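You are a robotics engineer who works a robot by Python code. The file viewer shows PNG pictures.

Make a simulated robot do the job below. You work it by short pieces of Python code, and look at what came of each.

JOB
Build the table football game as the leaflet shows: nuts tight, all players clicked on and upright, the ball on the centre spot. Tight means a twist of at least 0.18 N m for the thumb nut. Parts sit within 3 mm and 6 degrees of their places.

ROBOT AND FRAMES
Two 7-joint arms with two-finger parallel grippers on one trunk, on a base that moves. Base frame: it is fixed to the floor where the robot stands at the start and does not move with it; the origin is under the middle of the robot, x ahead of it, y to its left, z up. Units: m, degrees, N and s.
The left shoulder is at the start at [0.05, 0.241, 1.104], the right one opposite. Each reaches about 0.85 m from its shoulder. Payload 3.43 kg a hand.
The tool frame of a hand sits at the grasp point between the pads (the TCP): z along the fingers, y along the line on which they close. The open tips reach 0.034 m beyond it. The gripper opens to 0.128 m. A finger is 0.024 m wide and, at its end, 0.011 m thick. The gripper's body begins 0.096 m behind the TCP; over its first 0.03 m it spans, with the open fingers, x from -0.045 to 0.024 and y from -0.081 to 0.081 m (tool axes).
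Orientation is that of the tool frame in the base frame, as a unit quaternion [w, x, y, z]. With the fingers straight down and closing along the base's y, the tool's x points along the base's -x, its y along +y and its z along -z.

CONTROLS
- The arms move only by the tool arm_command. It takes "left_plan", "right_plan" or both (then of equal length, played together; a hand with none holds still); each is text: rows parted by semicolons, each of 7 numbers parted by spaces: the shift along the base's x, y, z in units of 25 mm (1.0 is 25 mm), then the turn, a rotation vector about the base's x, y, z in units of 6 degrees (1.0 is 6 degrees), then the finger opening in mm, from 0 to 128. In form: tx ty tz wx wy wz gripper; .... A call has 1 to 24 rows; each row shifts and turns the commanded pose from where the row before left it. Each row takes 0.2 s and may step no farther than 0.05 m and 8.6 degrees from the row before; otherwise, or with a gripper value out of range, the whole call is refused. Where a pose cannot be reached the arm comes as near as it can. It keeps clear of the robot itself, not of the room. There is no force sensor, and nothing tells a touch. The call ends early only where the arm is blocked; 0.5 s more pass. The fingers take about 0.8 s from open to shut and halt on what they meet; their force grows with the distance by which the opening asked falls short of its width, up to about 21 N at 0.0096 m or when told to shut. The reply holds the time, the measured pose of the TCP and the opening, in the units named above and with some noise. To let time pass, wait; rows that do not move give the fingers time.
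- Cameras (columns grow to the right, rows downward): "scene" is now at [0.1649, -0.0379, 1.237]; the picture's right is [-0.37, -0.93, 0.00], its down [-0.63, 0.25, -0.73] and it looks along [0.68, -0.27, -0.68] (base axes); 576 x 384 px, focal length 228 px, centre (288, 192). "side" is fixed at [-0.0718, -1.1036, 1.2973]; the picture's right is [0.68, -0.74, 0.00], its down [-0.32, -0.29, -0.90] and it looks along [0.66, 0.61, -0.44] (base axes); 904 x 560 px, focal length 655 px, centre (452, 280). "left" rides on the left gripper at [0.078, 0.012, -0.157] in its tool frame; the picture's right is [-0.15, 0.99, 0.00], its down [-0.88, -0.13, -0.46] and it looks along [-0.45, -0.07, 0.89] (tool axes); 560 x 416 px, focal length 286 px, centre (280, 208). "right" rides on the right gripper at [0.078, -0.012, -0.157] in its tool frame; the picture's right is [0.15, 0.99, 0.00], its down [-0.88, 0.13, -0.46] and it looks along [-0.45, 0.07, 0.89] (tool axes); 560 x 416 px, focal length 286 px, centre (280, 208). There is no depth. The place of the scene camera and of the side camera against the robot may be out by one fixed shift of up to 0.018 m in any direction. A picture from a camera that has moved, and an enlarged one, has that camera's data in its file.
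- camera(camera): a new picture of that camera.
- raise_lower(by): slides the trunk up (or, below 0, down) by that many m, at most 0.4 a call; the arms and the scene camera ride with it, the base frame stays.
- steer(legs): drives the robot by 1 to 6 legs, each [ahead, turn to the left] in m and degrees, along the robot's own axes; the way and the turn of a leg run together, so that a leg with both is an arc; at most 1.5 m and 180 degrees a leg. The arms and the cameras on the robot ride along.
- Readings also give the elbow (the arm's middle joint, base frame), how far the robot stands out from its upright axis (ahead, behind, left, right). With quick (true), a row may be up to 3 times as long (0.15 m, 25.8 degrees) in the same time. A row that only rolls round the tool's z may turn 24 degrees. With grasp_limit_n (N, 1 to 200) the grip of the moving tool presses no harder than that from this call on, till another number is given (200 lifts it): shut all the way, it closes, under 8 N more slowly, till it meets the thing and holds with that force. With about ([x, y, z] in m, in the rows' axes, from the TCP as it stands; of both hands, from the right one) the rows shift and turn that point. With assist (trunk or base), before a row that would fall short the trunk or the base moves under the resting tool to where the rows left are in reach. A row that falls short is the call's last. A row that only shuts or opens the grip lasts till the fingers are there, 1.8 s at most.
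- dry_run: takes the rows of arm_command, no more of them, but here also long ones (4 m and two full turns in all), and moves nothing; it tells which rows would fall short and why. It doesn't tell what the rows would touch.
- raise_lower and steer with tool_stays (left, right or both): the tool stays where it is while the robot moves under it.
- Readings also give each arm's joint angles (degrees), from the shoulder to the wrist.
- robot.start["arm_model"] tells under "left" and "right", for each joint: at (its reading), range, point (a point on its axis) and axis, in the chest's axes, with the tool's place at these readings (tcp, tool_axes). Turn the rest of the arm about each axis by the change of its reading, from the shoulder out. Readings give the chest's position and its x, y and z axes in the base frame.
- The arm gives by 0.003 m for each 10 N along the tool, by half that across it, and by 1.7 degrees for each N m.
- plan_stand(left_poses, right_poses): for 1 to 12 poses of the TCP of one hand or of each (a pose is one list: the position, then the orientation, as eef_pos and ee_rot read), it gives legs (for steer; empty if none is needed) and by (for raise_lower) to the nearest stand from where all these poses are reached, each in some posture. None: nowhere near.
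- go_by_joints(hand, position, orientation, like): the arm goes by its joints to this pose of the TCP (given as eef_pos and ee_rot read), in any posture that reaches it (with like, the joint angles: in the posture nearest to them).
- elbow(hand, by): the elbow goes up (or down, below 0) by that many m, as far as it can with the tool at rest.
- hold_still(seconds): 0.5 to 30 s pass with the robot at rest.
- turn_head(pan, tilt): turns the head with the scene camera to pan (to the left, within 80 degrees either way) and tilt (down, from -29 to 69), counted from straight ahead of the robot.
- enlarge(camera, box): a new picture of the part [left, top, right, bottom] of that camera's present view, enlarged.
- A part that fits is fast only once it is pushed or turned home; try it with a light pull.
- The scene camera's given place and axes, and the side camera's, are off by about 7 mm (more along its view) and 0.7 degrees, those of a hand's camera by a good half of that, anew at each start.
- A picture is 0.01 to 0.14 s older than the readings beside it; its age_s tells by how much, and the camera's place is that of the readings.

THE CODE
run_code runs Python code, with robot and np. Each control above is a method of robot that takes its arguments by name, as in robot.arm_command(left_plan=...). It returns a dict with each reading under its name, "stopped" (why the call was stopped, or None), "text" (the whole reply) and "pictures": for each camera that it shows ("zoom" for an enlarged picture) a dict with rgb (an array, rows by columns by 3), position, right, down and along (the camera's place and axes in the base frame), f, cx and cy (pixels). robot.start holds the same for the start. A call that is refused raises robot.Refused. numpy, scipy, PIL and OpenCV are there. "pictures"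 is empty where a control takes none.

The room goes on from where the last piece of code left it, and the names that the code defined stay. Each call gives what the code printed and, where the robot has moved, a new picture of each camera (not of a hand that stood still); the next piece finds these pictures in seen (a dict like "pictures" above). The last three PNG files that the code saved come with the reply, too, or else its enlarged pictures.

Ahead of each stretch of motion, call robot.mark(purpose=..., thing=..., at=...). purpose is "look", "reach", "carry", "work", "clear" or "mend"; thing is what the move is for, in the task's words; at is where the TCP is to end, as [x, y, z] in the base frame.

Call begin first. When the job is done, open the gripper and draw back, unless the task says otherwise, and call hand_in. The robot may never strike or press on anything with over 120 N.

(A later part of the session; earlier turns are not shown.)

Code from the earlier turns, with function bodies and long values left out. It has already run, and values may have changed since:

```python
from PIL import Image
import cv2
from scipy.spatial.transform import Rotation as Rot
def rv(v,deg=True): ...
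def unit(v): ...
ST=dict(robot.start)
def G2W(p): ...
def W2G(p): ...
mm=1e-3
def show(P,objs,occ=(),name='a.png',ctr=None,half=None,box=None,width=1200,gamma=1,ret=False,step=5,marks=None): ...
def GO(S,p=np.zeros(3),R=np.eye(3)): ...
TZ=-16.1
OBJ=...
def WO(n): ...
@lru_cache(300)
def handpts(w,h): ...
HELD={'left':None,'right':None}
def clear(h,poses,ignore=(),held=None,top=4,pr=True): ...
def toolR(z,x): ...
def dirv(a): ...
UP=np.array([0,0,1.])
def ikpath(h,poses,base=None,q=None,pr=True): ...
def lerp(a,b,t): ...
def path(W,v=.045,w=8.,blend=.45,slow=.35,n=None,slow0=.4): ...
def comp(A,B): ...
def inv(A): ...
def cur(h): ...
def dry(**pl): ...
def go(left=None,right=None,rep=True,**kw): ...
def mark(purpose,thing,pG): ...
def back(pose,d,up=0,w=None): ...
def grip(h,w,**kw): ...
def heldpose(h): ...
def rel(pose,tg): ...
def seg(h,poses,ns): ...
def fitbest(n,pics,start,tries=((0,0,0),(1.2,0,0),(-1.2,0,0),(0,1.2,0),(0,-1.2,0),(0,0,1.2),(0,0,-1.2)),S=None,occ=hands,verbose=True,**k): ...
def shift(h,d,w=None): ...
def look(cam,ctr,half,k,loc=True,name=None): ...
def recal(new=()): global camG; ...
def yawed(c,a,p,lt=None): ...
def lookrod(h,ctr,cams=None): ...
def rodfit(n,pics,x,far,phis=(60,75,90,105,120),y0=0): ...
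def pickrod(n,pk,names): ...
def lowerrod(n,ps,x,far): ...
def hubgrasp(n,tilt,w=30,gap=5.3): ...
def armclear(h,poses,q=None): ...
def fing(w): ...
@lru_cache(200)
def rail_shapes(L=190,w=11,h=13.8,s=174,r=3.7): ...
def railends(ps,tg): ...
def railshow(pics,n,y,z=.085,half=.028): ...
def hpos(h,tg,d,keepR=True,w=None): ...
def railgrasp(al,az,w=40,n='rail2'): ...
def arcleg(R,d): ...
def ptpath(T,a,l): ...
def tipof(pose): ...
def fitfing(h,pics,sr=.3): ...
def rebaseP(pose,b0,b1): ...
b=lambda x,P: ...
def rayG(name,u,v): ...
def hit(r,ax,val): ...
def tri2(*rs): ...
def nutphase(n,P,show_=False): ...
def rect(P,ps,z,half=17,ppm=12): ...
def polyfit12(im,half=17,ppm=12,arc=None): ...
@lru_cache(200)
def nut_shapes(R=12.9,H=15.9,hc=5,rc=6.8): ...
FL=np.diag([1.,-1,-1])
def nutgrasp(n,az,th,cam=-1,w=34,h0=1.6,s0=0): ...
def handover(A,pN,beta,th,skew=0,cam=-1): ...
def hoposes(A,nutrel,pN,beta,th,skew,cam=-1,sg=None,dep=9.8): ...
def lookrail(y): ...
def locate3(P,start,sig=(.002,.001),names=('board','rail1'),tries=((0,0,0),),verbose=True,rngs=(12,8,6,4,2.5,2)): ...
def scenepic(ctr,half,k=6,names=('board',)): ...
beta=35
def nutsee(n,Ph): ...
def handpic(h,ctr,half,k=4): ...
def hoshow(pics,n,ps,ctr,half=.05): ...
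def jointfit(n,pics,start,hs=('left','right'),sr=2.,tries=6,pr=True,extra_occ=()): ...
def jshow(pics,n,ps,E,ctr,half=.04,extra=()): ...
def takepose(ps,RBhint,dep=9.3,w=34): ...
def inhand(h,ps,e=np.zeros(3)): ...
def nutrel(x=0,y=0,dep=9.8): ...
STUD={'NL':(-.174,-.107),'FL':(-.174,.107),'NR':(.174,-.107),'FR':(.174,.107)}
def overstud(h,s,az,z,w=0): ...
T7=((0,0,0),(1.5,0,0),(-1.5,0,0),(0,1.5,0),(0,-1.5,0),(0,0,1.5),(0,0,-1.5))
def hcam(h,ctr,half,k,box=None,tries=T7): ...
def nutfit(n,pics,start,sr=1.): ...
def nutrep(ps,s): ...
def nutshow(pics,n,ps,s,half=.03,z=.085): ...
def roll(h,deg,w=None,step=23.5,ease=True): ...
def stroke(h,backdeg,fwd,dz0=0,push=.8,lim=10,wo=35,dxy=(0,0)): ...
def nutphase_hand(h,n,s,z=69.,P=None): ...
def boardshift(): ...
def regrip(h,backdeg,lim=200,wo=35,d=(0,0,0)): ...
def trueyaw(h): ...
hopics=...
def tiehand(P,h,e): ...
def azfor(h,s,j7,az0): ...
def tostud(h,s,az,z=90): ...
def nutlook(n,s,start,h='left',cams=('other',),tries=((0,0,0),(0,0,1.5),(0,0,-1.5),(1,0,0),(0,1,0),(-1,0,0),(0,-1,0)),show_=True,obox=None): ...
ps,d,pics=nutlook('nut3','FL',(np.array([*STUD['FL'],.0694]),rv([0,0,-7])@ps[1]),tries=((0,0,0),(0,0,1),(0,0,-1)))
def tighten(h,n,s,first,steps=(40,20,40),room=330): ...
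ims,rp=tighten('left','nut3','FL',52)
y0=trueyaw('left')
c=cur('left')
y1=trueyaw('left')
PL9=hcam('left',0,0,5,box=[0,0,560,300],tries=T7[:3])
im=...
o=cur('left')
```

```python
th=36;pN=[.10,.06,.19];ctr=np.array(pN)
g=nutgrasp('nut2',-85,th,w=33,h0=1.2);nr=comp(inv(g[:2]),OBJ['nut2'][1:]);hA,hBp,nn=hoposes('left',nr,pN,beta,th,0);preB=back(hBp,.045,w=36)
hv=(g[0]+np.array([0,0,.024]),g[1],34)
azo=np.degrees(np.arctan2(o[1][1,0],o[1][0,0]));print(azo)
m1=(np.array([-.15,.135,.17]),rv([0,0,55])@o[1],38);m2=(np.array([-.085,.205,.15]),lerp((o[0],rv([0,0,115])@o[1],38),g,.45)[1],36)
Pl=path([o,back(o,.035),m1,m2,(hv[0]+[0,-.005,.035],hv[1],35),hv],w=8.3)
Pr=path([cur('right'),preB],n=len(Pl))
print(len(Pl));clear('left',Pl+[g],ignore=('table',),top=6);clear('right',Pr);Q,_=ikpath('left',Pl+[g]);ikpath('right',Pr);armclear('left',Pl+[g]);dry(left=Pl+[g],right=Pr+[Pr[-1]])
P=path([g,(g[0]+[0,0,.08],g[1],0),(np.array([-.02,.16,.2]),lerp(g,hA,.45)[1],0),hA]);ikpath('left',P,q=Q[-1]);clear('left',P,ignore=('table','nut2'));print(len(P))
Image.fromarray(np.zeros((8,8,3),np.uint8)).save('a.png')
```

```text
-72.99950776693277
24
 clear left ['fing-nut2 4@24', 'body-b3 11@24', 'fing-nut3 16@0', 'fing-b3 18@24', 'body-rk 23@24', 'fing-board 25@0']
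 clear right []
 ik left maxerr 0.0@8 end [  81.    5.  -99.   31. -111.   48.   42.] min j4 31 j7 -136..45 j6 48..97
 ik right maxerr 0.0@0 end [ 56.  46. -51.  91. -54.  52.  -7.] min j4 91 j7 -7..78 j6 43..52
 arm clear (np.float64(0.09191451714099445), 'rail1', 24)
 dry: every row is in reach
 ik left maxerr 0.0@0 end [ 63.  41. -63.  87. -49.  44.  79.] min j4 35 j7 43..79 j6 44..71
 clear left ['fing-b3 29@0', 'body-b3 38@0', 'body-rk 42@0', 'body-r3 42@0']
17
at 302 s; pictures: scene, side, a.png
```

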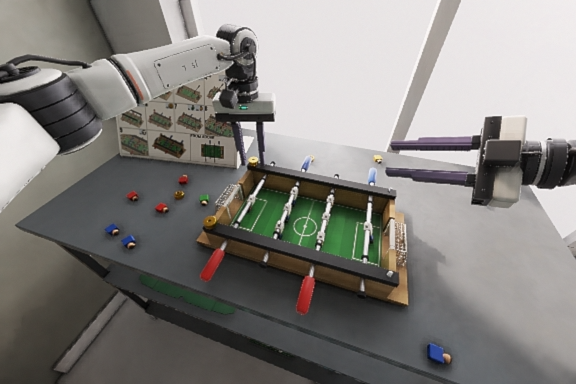

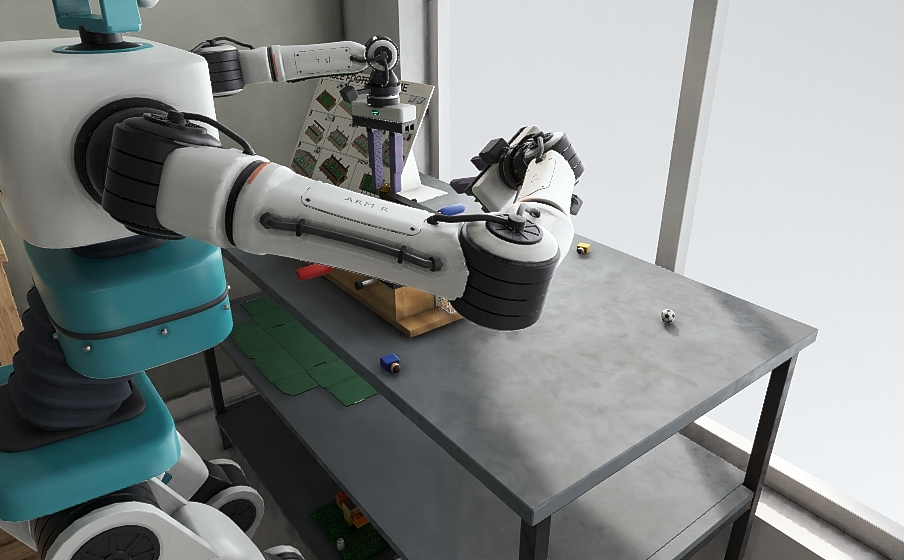

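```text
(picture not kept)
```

```python
mark('reach','thumb nut',g[0]);go(left=Pl+[Pl[-1]],right=Pr+[Pr[-1]])
Ph=look('left',OBJ['nut2'][1],.06,4,loc=False);Pd=look('side',[-.05,.22,.06],.12,6);x,he,im=nutsee('nut2',Ph)
Pd['occ']={};F_,B_=handpts(33,'left');print(B_.min(0),B_.max(0))
a=show(Pd,[GO(fing(ST['left_grip_width']*1e3),*cur('left')[:2]),WO('nut2'),WO('b3')],[],ctr=G2W([-.05,.22,.06]),half=.11,width=700,ret=True,gamma=.8)
b=show(Ph,[GO(fing(ST['left_grip_width']*1e3),*cur('left')[:2]),WO('nut2')],[],ctr=G2W(OBJ['nut2'][1]),half=.045,width=700,ret=True)
Image.fromarray(np.hstack([cv2.resize(i,(600,600)) for i in(a,b,im)])).save('a.png')
```

```text
left t=307.6 G [-54.8 271.2  45. ] err [ 0.4 -0.6  1.3] [-0.05 -0.19 -0.08] grip 35.0 q [82.3, 8.5, -88.7, 37.1, -117.9, 55.0, 42.1] z 1.106
 right t=307.6 G [170.6  47.7 209.7] err [-0.4  0.9  0.8] [0.19 0.23 0.08] grip 36.7 q [57.7, 45.4, -50.1, 91.4, -54.2, 52.7, -4.5] z 1.106
 nut seen [-1.3 -0.6] hand implied [-1.6 -1.5 -1.1] meas [ 0.4 -0.6  1.3] {'r': np.float64(12.96), 'amp': np.float64(0.168), 'vertex': np.float64(14.9), 'c': array([ 0.14, -0.63])}
[-0.048 -0.081 -0.28 ] [ 0.103  0.081 -0.096]
at 308 s; pictures: scene, right, left, side, a.png
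```

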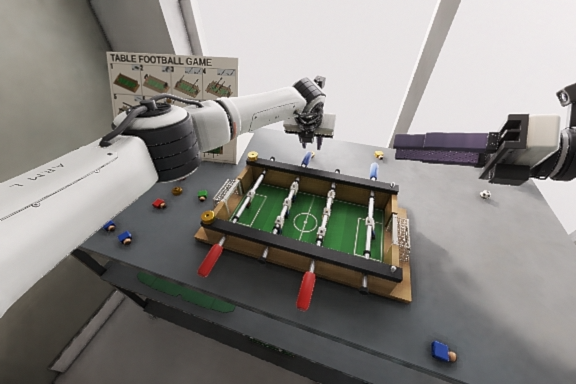

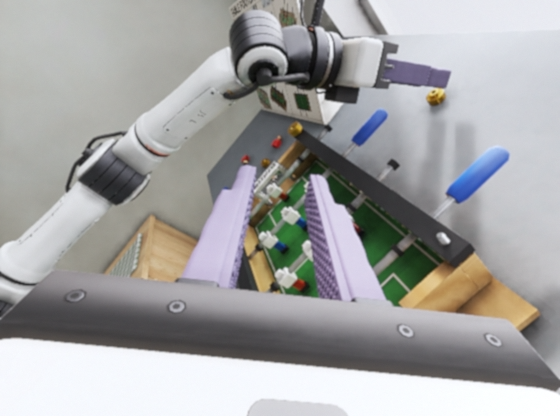

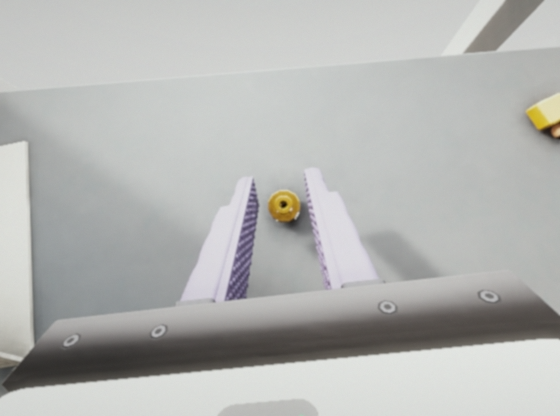

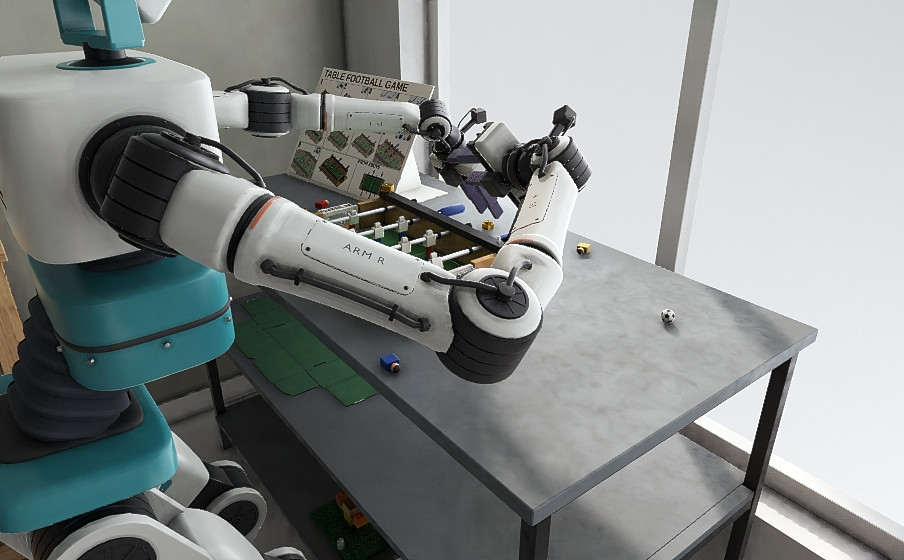

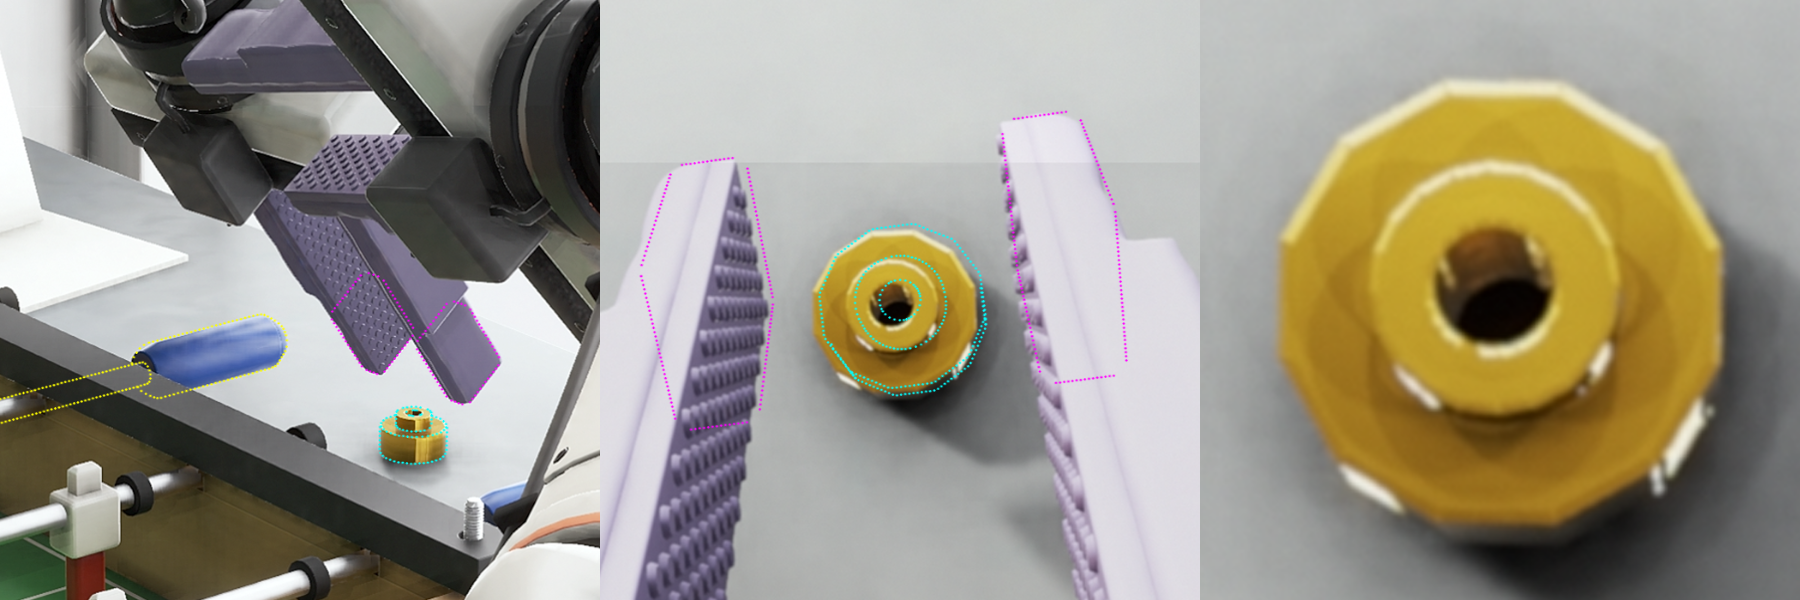

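```python
OBJ['nut2'][2]=rv([0,0,15])@FL;OBJ['nut2'][1]=OBJ['nut2'][1]+np.array([.1,.5,0])*mm
g=nutgrasp('nut2',-90,th,w=32,h0=1.0);nr=comp(inv(g[:2]),OBJ['nut2'][1:]);clear('left',[g],ignore=('table',),top=4)
print((W2G(ST['right_elbow'])*1e3).round(),(W2G(ST['left_elbow'])*1e3).round())
go(left=path([cur('left'),g],v=.012)+[g])
Ph=look('left',OBJ['nut2'][1],.06,4,loc=False);Pd=look('side',[-.05,.25,.02],.08,6);Pr_=look('right',[-.05,.22,.04],.1,6,loc=False);x,he,im=nutsee('nut2',Ph)
ob=[GO(fing(ST['left_grip_width']*1e3),*cur('left')[:2]),WO('nut2')]
Image.fromarray(np.hstack([cv2.resize(show(P,ob,[],ctr=G2W(c_),half=hf,width=600,ret=True,gamma=.8),(600,600)) for P,c_,hf in((Pd,[-.056,.28,0],.04),(Pr_,[-.05,.23,.04],.08),(Ph,OBJ['nut2'][1],.04))])).save('a.png')
```

```text
clear left ['fing-nut2 4@0', 'body-b3 11@0', 'fing-b3 14@0', 'body-rk 26@0']
[ 547. -244.  200.] [-169. -139.  269.]
 left t=308.7 G [-55.3 272.1  21.3] err [ 0.8 -0.1  1.8] [-0.06 -0.16 -0.02] grip 31.9 q [79.7, 9.0, -88.0, 35.7, -116.1, 50.7, 35.2] z 1.106
 nut seen [ 0.5 -0.5] hand implied [-0.  -0.5 -0.2] meas [ 0.8 -0.1  1.8] {'r': np.float64(12.72), 'amp': np.float64(0.176), 'vertex': np.float64(14.2), 'c': array([-0.03, -0.04])}
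at 309 s; pictures: scene, left, side, a.png
```

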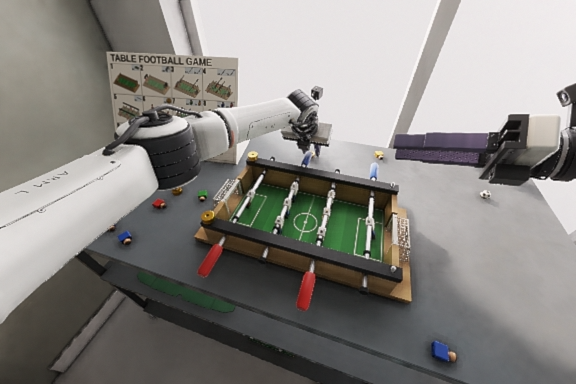

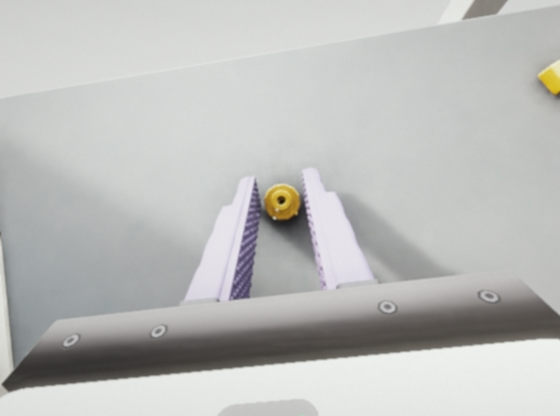

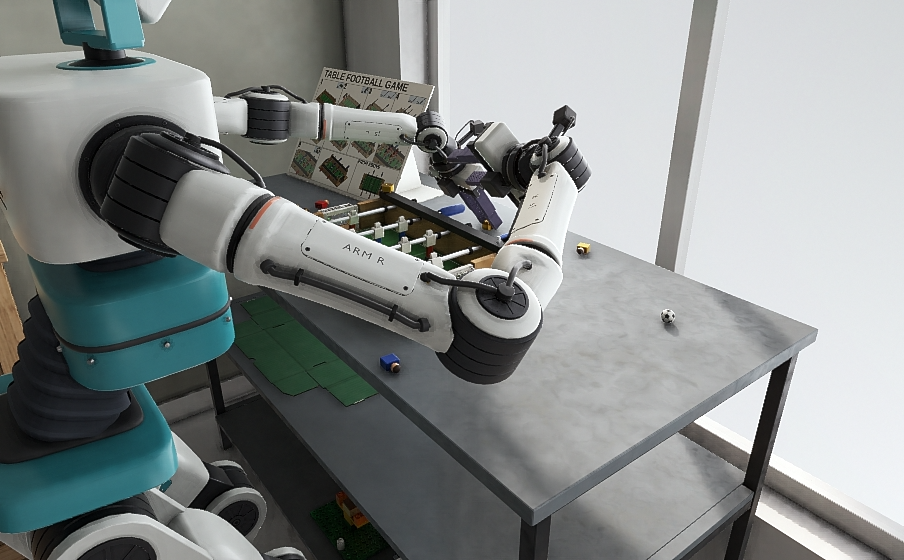

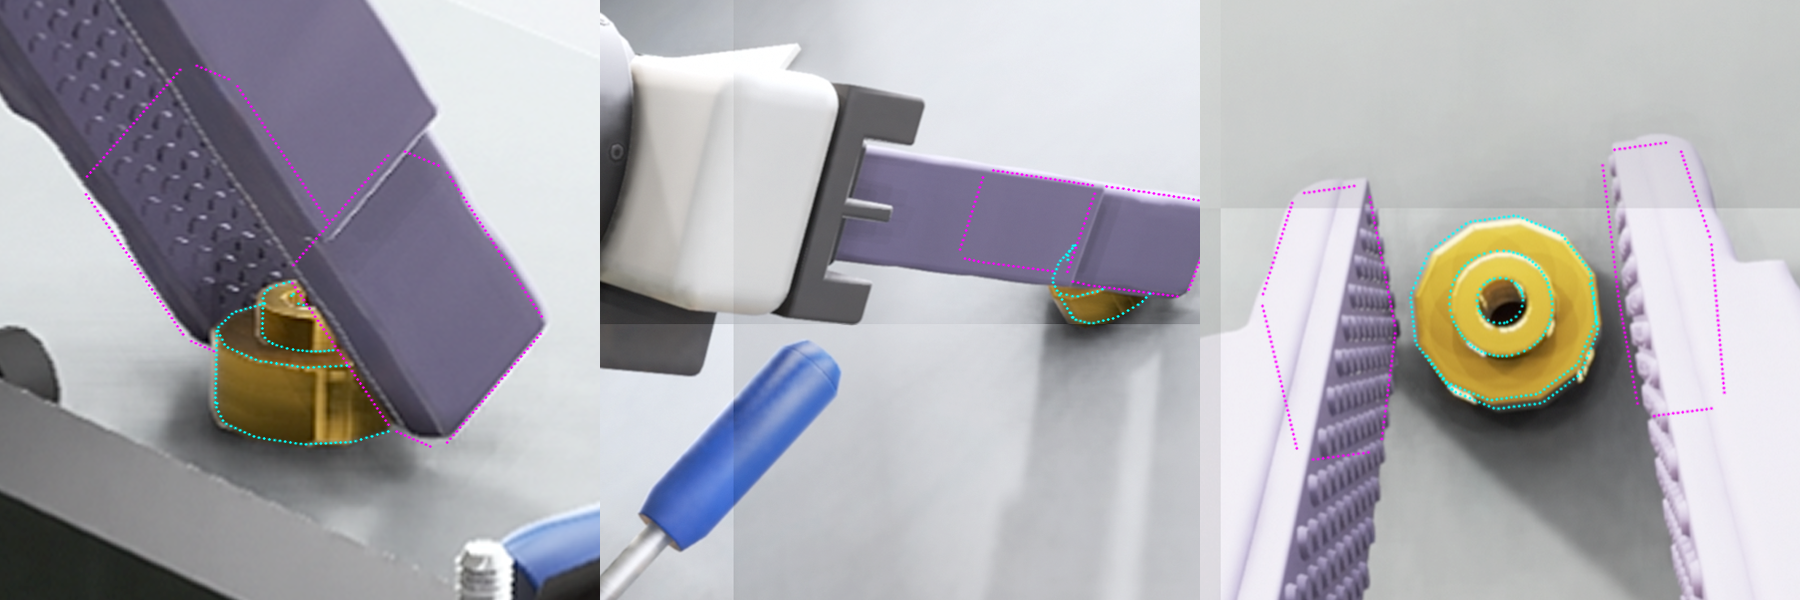

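```python
grip('left',0,grasp_limit_n=5);grip('left',0,grasp_limit_n=12);w=ST['left_grip_width']*1e3
assert 24<w<26.5
HELD['left']=('nut2',nr[0]+nr[1][:,2]*.001,nr[1]);nr=HELD['left'][1:];hA,hBp,nn=hoposes('left',nr,pN,beta,th,0)
c=cur('left');P=path([c,(c[0]+[0,0,.08],c[1],0),(np.array([-.02,.16,.2]),lerp(c,hA,.45)[1],0),hA]);clear('left',P,ignore=('table',))
print('gap to right tips',min(np.linalg.norm(tipof(p)-tipof(cur('right'))) for p in P))
mark('carry','thumb nut',hA[0]);go(left=P+[P[-1]])
pics=hopics(ctr);ps,E=jointfit('nut2',pics,heldpose('left'),sr=1.,tries=6);inhand('right',ps,E['right']);jshow(pics,'nut2',ps,E,ctr+[.01,0,0],.045)
```

```text
left t=309.7 G [-55.1 272.2  21.4] err [ 1.  -0.1  1.9] [-0.06 -0.16 -0.02] grip 25.0 q [79.7, 9.0, -88.0, 35.7, -116.1, 50.7, 35.2] z 1.106
 left t=310.5 G [-55.1 272.2  21.4] err [ 1.  -0.1  1.9] [-0.06 -0.16 -0.02] grip 24.7 q [79.7, 9.0, -88.0, 35.7, -116.1, 50.6, 35.2] z 1.106
 clear left ['fing-b3 29@0', 'body-b3 38@0', 'body-rk 41@0', 'held-b3 44@2']
gap to right tips 0.045425182810519334
 left t=314.3 G [ 67.7  59.2 191.3] err [ 0.5 -0.8  1.1] [-0.17 -0.17  0.24] grip 24.7 q [56.2, 37.5, -49.8, 88.3, -61.6, 51.1, 88.0] z 1.108
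 locate scene [-6.17  0.24  0.55] [ 0.05  -0.003 -0.063] [2497, 2496, 2496]
 joint [653, 653, 648, 634, 634, 634] obj [-0.3 -0.9  2.   0.2 -0.1 -0.6] {'left': array([ 0.1, -1.8,  2. ]), 'right': array([-0.1,  0.8,  1.9])} 2nd diff 0.1
 nut in right wide face xy [-1.51 -1.18] depth -35.0 tilt xy [0.5 0.4]
at 314 s; pictures: scene, left, side, a.png
```

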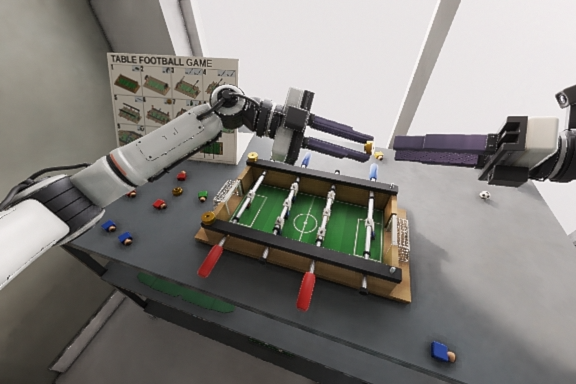

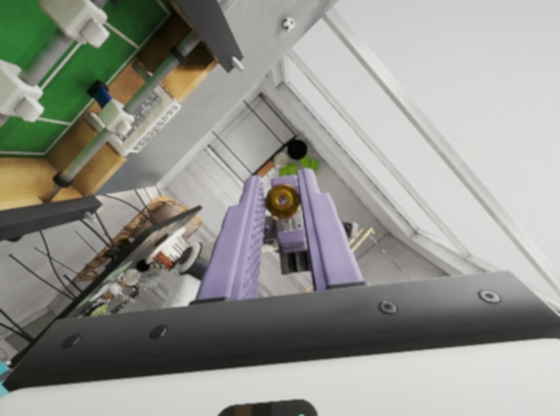

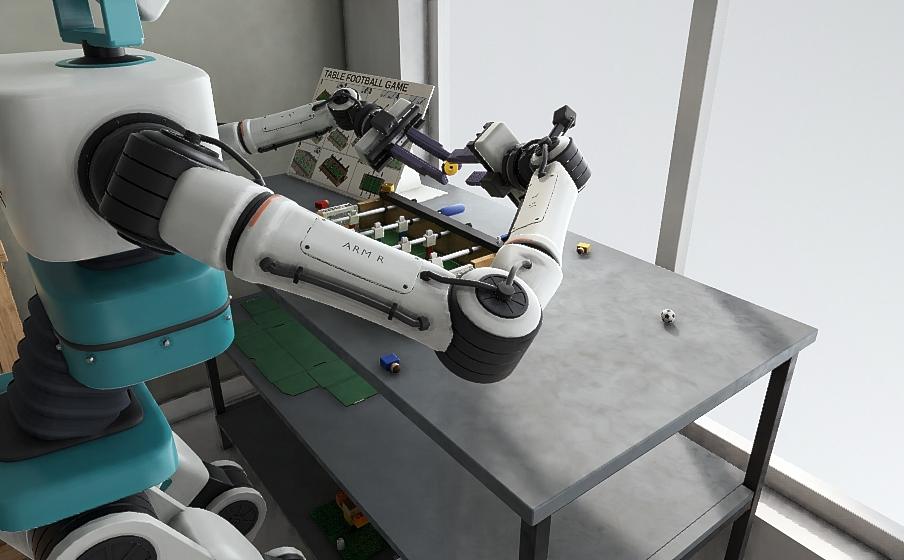

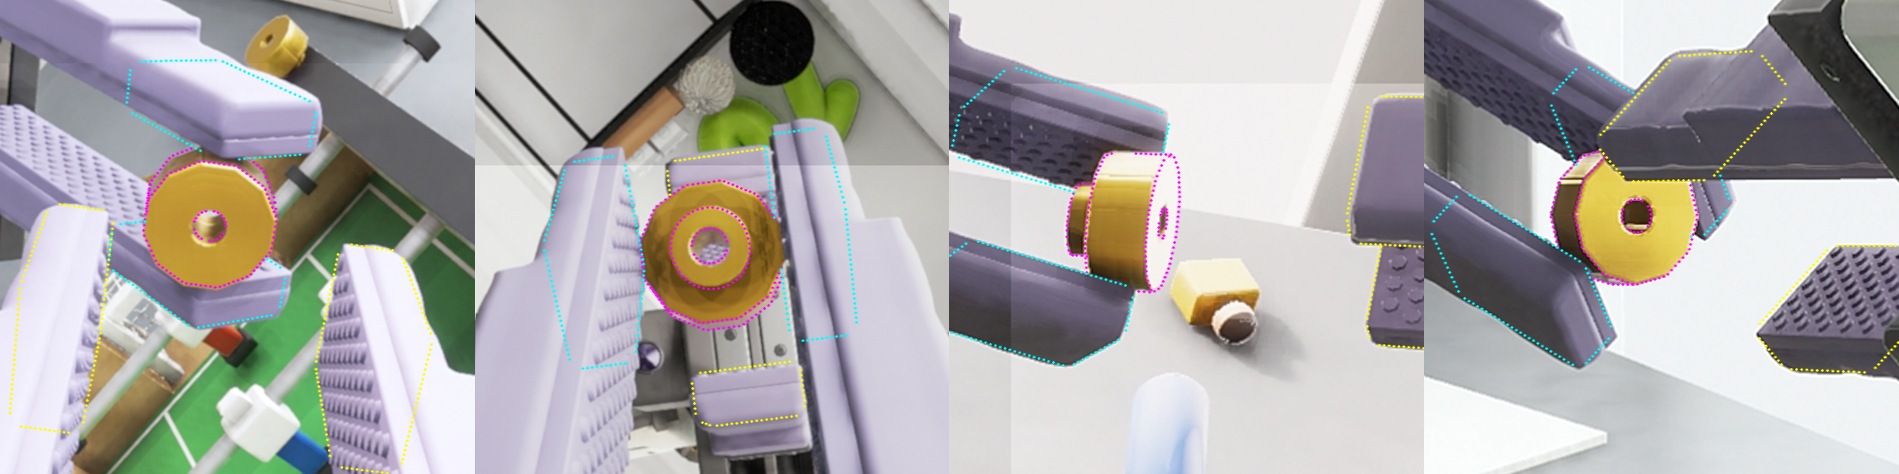

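```python
ps=(ps[0],heldpose('left')[1]);t=takepose(ps,hBp[1],dep=9.0,w=32);t=(t[0]-E['right']*mm,t[1],32)
mark('reach','thumb nut',t[0]);P=path([cur('right'),back(t,.018,w=32),t],v=.02);go(right=P+[t])
pics=hopics(ctr);ps2,E2=jointfit('nut2',pics,ps,sr=1.,tries=5);rl=inhand('right',ps2,E2['right']);jshow(pics,'nut2',ps2,E2,ctr,.036)
```

```text
right t=315.6 G [128.5  52.5 199.7] err [-0.4 -0.3  1.8] [0.27 0.41 0.06] grip 32.0 q [58.5, 40.2, -53.3, 90.3, -58.2, 48.5, -2.6] z 1.108
 locate scene [-6.1   0.34  0.35] [ 0.048 -0.004 -0.065] [2488, 2486, 2487]
 joint [603, 555, 532, 526, 444] obj [ 0.4  0.3  0.3 -0.3 -0.2 -0.6] {'left': array([ 0.7, -1.4,  2.4]), 'right': array([-0.2,  0.9,  1.7])} 2nd diff 1.3
 nut in right wide face xy [ 0.47 -0.3 ] depth 9.5 tilt xy [0.3 0.5]
at 316 s; pictures: scene, right, side, a.png
```

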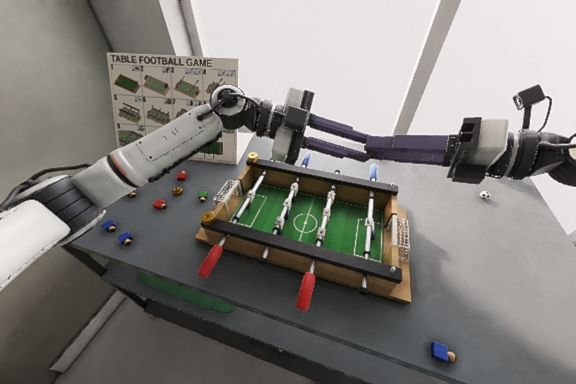

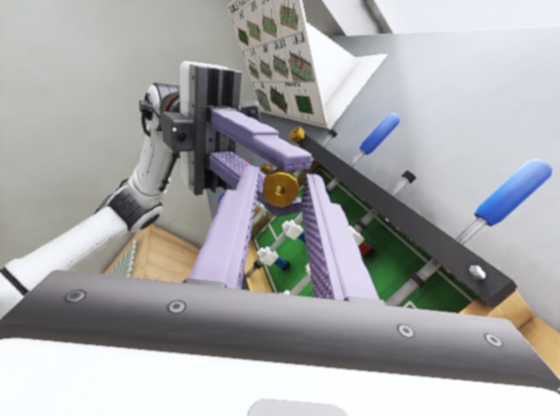

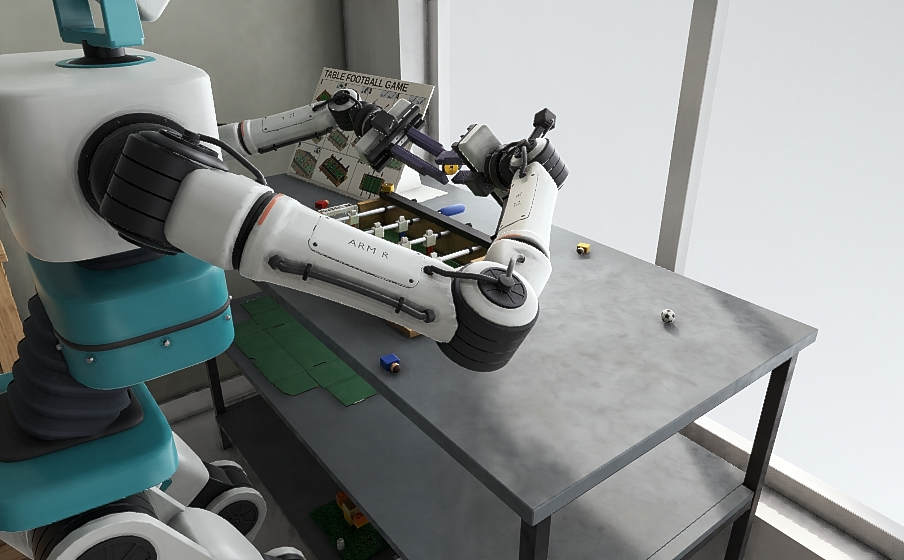

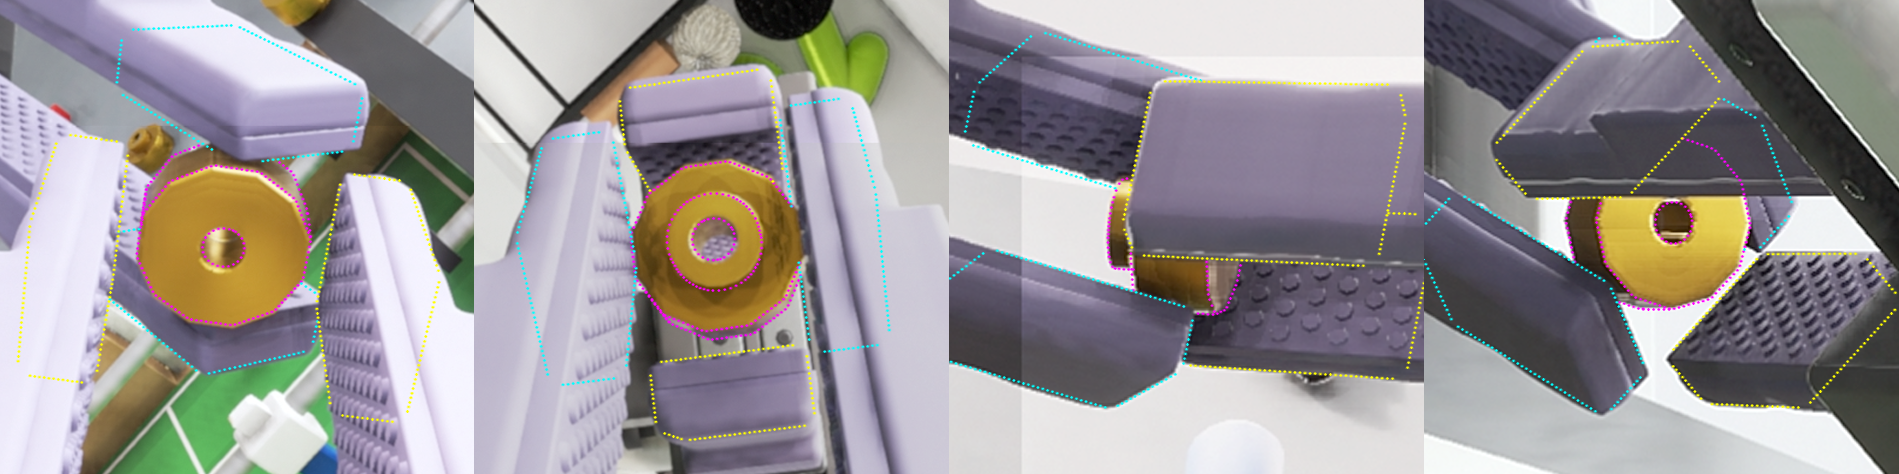

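```python
c=cur('right');p=(c[0]+c[1]@np.array([.3,-.2,0])*mm,c[1],32);go(right=[p],rep=False);grip('right',0,grasp_limit_n=5);grip('right',0,grasp_limit_n=12);w=ST['right_grip_width']*1e3
assert 24<w<26.5
HELD['left']=None;HELD['right']=('nut2',*nutrel(.2,0,9.5));OBJ['nut2'][1:]=heldpose('right')
from scipy.spatial import cKDTree
def handgap(Pl,Pr):
    N=max(len(Pl),len(Pr));Pl=Pl+[Pl[-1]]*(N-len(Pl));Pr=Pr+[Pr[-1]]*(N-len(Pr));D=[]
    for a,b in zip(Pl,Pr):
        A=np.vstack(handpts(max(25,int(a[2])),'left'))@a[1].T+a[0];B=np.vstack(handpts(max(25,int(b[2])),'right'))@b[1].T+b[0];D.append(cKDTree(A).query(B)[0].min())
    print(' hand gap',np.round(np.array(D)*1e3).astype(int))
az=azfor('right','FR',-160,250);print(az)
def tostud(h,s,az,z=90,midz=.2):
    c=cur(h);hv=overstud(h,s,az,z)
    az0=np.degrees(np.arctan2(c[1][1,0],c[1][0,0]));R0=toolR(-UP,dirv(az0));tot=(az-az0)%360
    def Rt(f,fl): return rv([0,0,tot*f])@lerp((c[0],c[1],0),(c[0],R0,0),fl)[1]
    b0=back(c,.025,.004,0);mid=(b0[0]*.4+hv[0]*.6);mid[2]=midz;print('roll',tot)
    return path([c,(b0[0],c[1],0),(mid,Rt(.4,.8),0),(hv[0]+[0,0,.025],Rt(.9,1),0),hv],w=8.3),hv
Pr,hv=tostud('right','FR',az,midz=.185);print(len(Pr));clear('right',Pr);ikpath('right',Pr)
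cl=cur('left');o=(cl[0],cl[1],42);Pl=path([o,(cl[0]+.085*unit(-cl[1][:,2]*.8+cur('right')[1][:,2]*.5),cl[1],42)],n=5)
handgap(Pl,Pr);ok=dry(right=Pr,left=Pl+[Pl[-1]]*(len(Pr)-len(Pl)))
Image.fromarray(np.zeros((8,8,3),np.uint8)).save('a.png')
```

```text
right t=316.9 G [128.4  52.4 199.7] err [-0.4 -0.6  1.5] [0.18 0.38 0.13] grip 25.1 q [58.5, 40.1, -53.3, 90.3, -58.2, 48.6, -2.7] z 1.108
 right t=317.4 G [128.4  52.4 199.7] err [-0.4 -0.6  1.5] [0.18 0.38 0.13] grip 24.9 q [58.5, 40.1, -53.3, 90.3, -58.2, 48.6, -2.7] z 1.108
289.41587345913604
roll 199.41597421197457
26
 clear right ['held-board 9@25', 'fing-board 16@25', 'held-rail1 21@25', 'fing-rail1 28@25']
 ik right maxerr 0.3@12 end [  97.    6.  -93.   46.  -83.   93. -159.] min j4 21 j7 -159..-3 j6 52..107
 hand gap [ 36  55  74  89 100 102 106 111 117 124 131 137 129 125 124 124 113 103  94  87  83  82  82  80  77  75]
 dry: every row is in reach
at 317 s; pictures: scene, right, side, a.png
```

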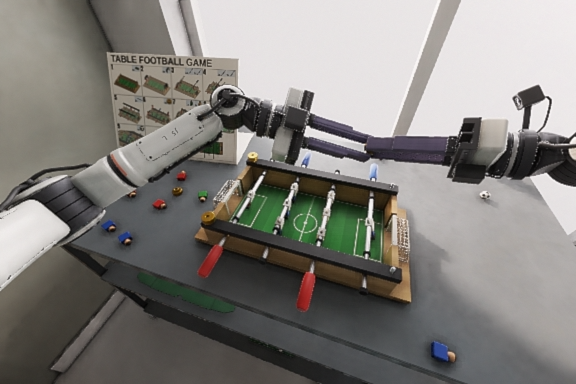

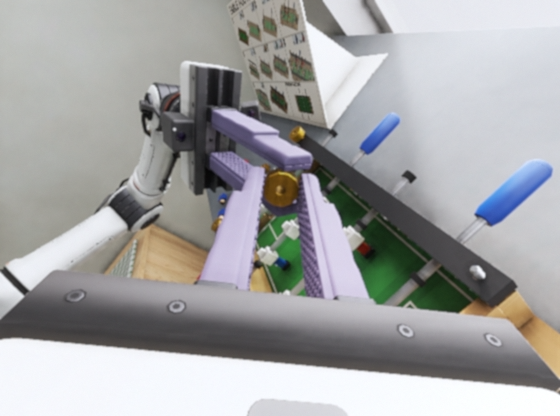

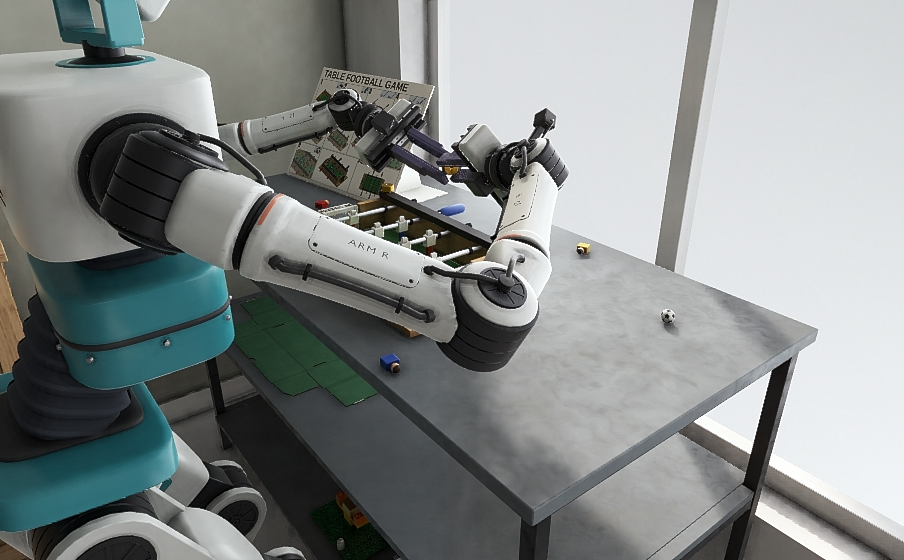

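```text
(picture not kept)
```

```python
def tostud(h,s,az,z=90,midz=.2):
    c=cur(h);hv=overstud(h,s,az,z)
    ax=np.cross(c[1][:,2],-UP);R0=Rot.from_rotvec(unit(ax)*np.arccos(c[1][:,2]@-UP)).as_matrix()@c[1];az0=np.degrees(np.arctan2(R0[1,0],R0[0,0]));tot=(az-az0)%360
    def Rt(f,fl): return lerp((c[0],c[1],0),(c[0],R0,0),fl)[1]@rv([0,0,-tot*f])
    b0=back(c,.025,.004,0);mid=(b0[0]*.4+hv[0]*.6);mid[2]=midz;print('roll',tot)
    return path([c,(b0[0],c[1],0),(mid,Rt(.45,.6),0),(hv[0]+[0,0,.025],Rt(.92,1),0),hv],w=8.3),hv
Pr,hv=tostud('right','FR',az,midz=.175);print(len(Pr));clear('right',Pr);ikpath('right',Pr);handgap(Pl,Pr)
handgap([Pl[-1]],[(hv[0]-[0,0,.02],rv([0,0,a])@hv[1],36) for a in range(0,360,30)])
if dry(right=Pr,left=Pl+[Pl[-1]]*(len(Pr)-len(Pl))):
    mark('carry','thumb nut',hv[0]);grip('left',42);go(right=Pr+[hv],left=Pl)
    ps,d,pics=nutlook('nut2','FR',heldpose('right'),h='right',cams=('other','side'),obox=[0,0,340,250])
```

```text
roll 173.61081099819893
25
 clear right ['held-board 9@24', 'fing-board 16@24', 'held-rail1 21@24', 'fing-rail1 28@24']
 ik right maxerr 0.1@24 end [  97.    6.  -93.   46.  -84.   93. -159.] min j4 44 j7 -159..-4 j6 52..96
 hand gap [ 36  56  75  89 100 101 104 108 113 119 126 128 128 129 130 130 126 115 105  97  90  86  81  77  75]
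 hand gap [ 74  69  99 109  78  68  74  84  60  65  88  73]
 dry: every row is in reach
 left t=318.2 G [ 67.7  59.5 191.4] err [ 0.5 -0.5  1.2] [-0.15 -0.11  0.13] grip 41.9 q [56.3, 37.5, -49.8, 88.2, -61.6, 51.2, 87.9] z 1.108
 left t=324.1 G [-17.   55.4 195.4] err [ 0.6 -0.9  0. ] [-0.15 -0.11  0.13] grip 41.9 q [53.1, 46.1, -43.8, 86.5, -53.5, 59.7, 80.7] z 1.108
 right t=324.1 G [174.9 107.  131.1] err [ 1.  -0.2  0.7] [-0.08 -0.14 -0.07] grip 24.6 q [92.3, 5.6, -81.1, 45.3, -94.8, 98.3, -159.7] z 1.108
 locate scene [-5.99  0.33  0.25] [ 0.044  0.002 -0.055] [2504, 2506, 2504]
 locate right [-0.91 -0.35 -1.15] [ 0.188 -0.004  0.135] [1149, 1150, 1150]
 locate left [-0.84 -0.32  1.6 ] [-0.068 -0.043  0.014] [905, 905, 905, 902, 904]
 locate side [-1.07  0.15 -0.56] [ 0.035 -0.014 -0.075] [2274]
 scores [240, 239, 239, 239, 238, 238, 230] spread [0.  0.  0.  0.  0.  0.  0.2]
 nut collar: dx,dy [1.29 0.18] z 91.00 tilt [ 0.5 -0.3]
at 324 s; pictures: scene, right, left, side, a.png
```

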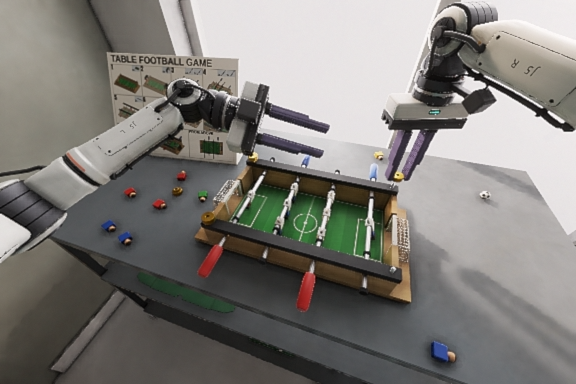

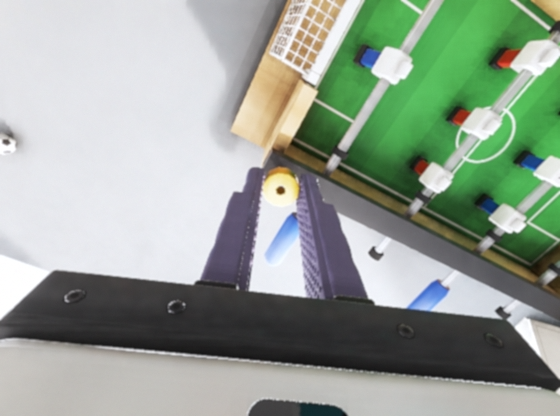

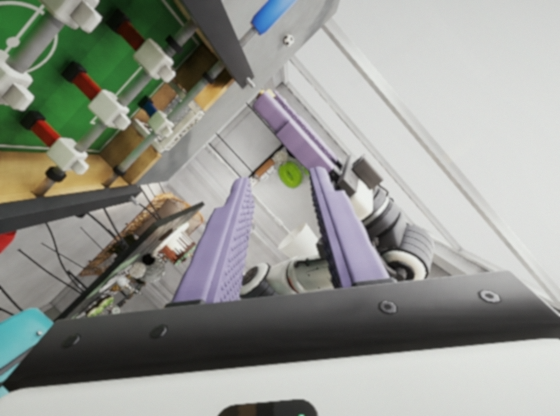

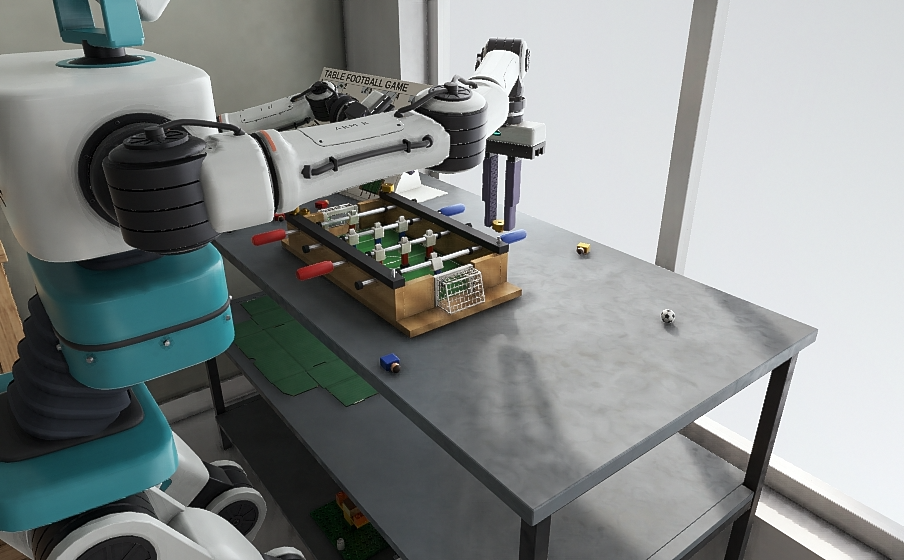

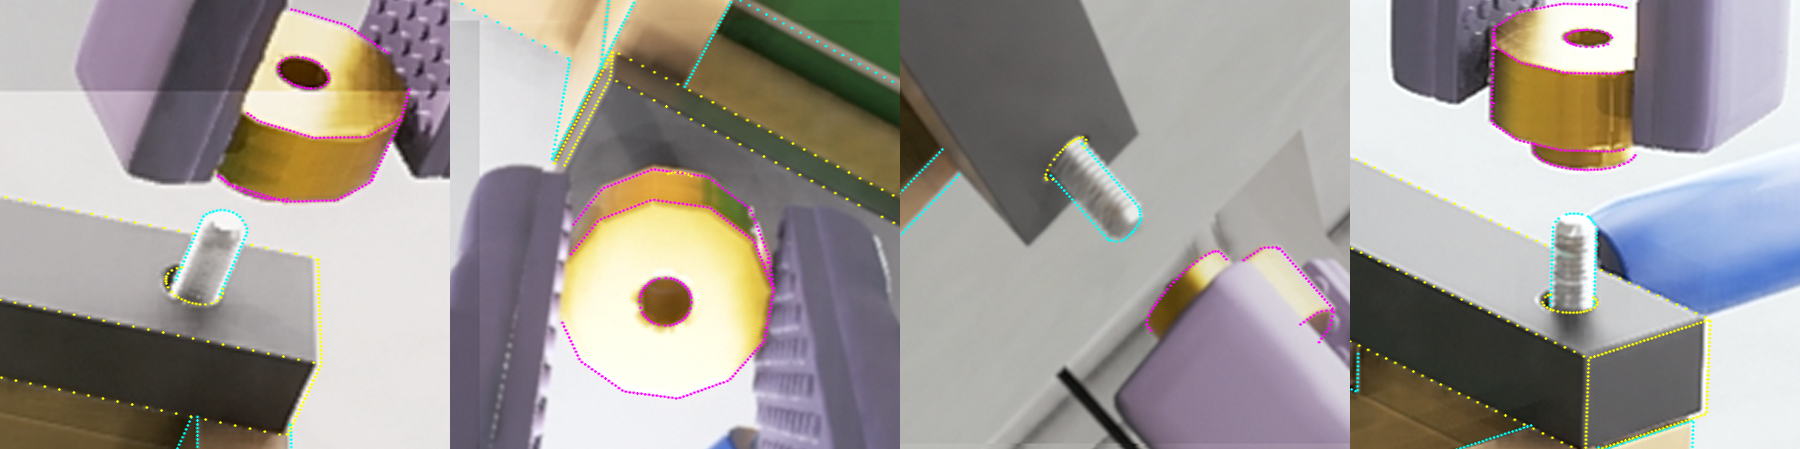

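```python
p1=shift('right',[-d[0],-d[1],-6]);p2=shift('right',[-d[0],-d[1],78-d[2]]);go(right=seg('right',[p1,p2,p2],[2,3,1]))
ps,d,pics=nutlook('nut2','FR',(np.array([*STUD['FR'],.0785]),ps[1]),h='right',cams=('side',),tries=((0,0,0),(0,0,1.5),(0,0,-1.5),(0,0,2.5)))
```

```text
right t=325.5 G [173.2 107.  118.1] err [ 0.5 -0.   0.7] [-0.08 -0.14 -0.07] grip 24.6 q [91.1, 5.7, -81.6, 45.8, -95.2, 97.1, -159.4] z 1.108
 locate scene [-6.01  0.07  0.24] [ 0.058  0.002 -0.059] [2476, 2478, 2477]
 locate right [-0.26 -1.18  0.16] [ 0.185 -0.022  0.106] [1085, 1083, 1086]
 locate side [-1.08  0.19 -0.57] [ 0.035 -0.014 -0.077] [2252]
 scores [219, 218, 218, 145] spread [0. 0. 0. 2.]
 nut collar: dx,dy [ 0.01 -0.34] z 77.89 tilt [0.5 0.2]
at 326 s; pictures: scene, right, side, a.png
```

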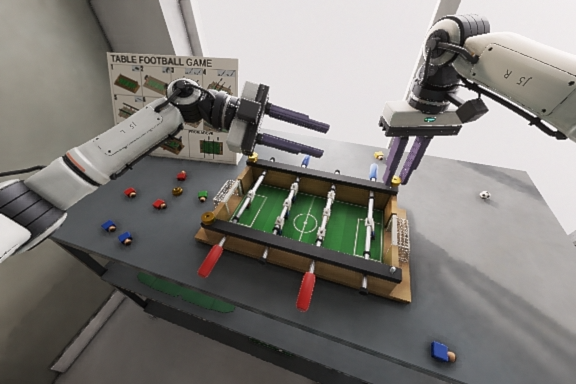

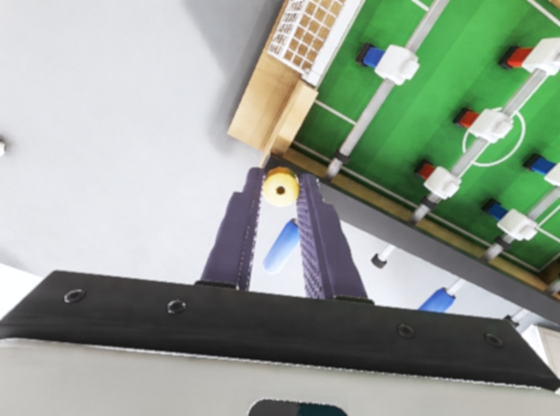

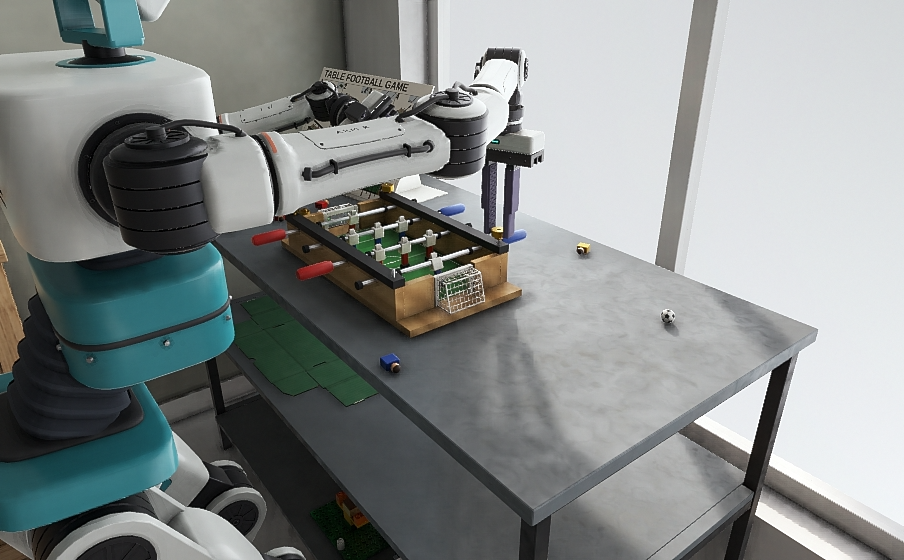

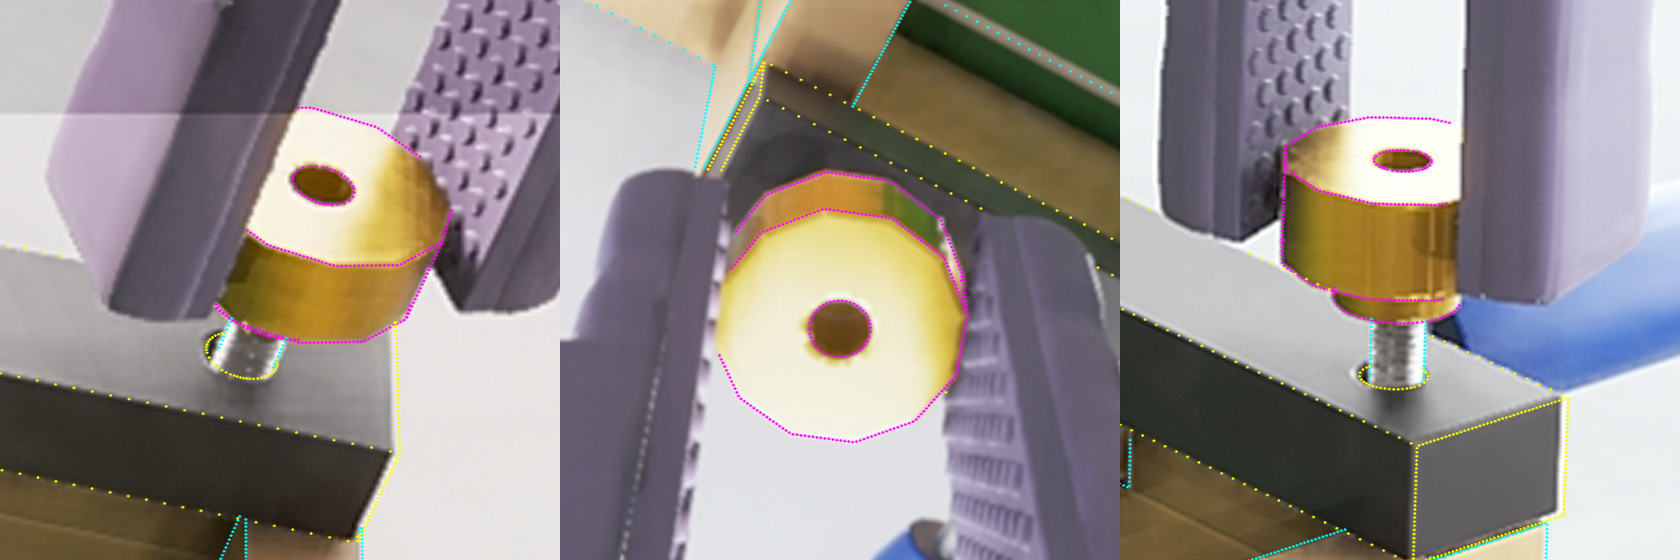

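```python
p=shift('right',[0,.25,70.9-d[2]]);go(right=seg('right',[p],[3]),rep=False)
mark('work','thumb nut',p[0]);go(right=roll('right',324))
ps,d,pics=nutlook('nut2','FR',(np.array([*STUD['FR'],.072]),rv([0,0,-324])@ps[1]),h='right',cams=('side',),tries=((0,0,0),(0,0,1),(0,0,-1)))
```

```text
right t=329.8 G [173.1 107.4 112.5] err [0.5 0.1 2.1] [-0.29 -0.19  0.05] grip 24.6 q [87.6, 4.6, -73.7, 45.1, -103.2, 100.0, 163.7] z 1.106
 locate scene [-7.3   0.39 -4.04] [ 0.07  -0.063 -0.128] [2488, 2487, 2488]
 locate right [-1.14 -1.05  0.36] [ 0.192 -0.215 -0.069] [893, 893, 894]
 locate side [-1.88  0.84 -0.87] [ 0.047 -0.015 -0.121] [2115]
 scores [187, 186, 186] spread [0. 0. 0.]
 nut collar: dx,dy [0.14 0.02] z 72.01 tilt [0.3 0.1]
at 330 s; pictures: scene, right, side, a.png
```

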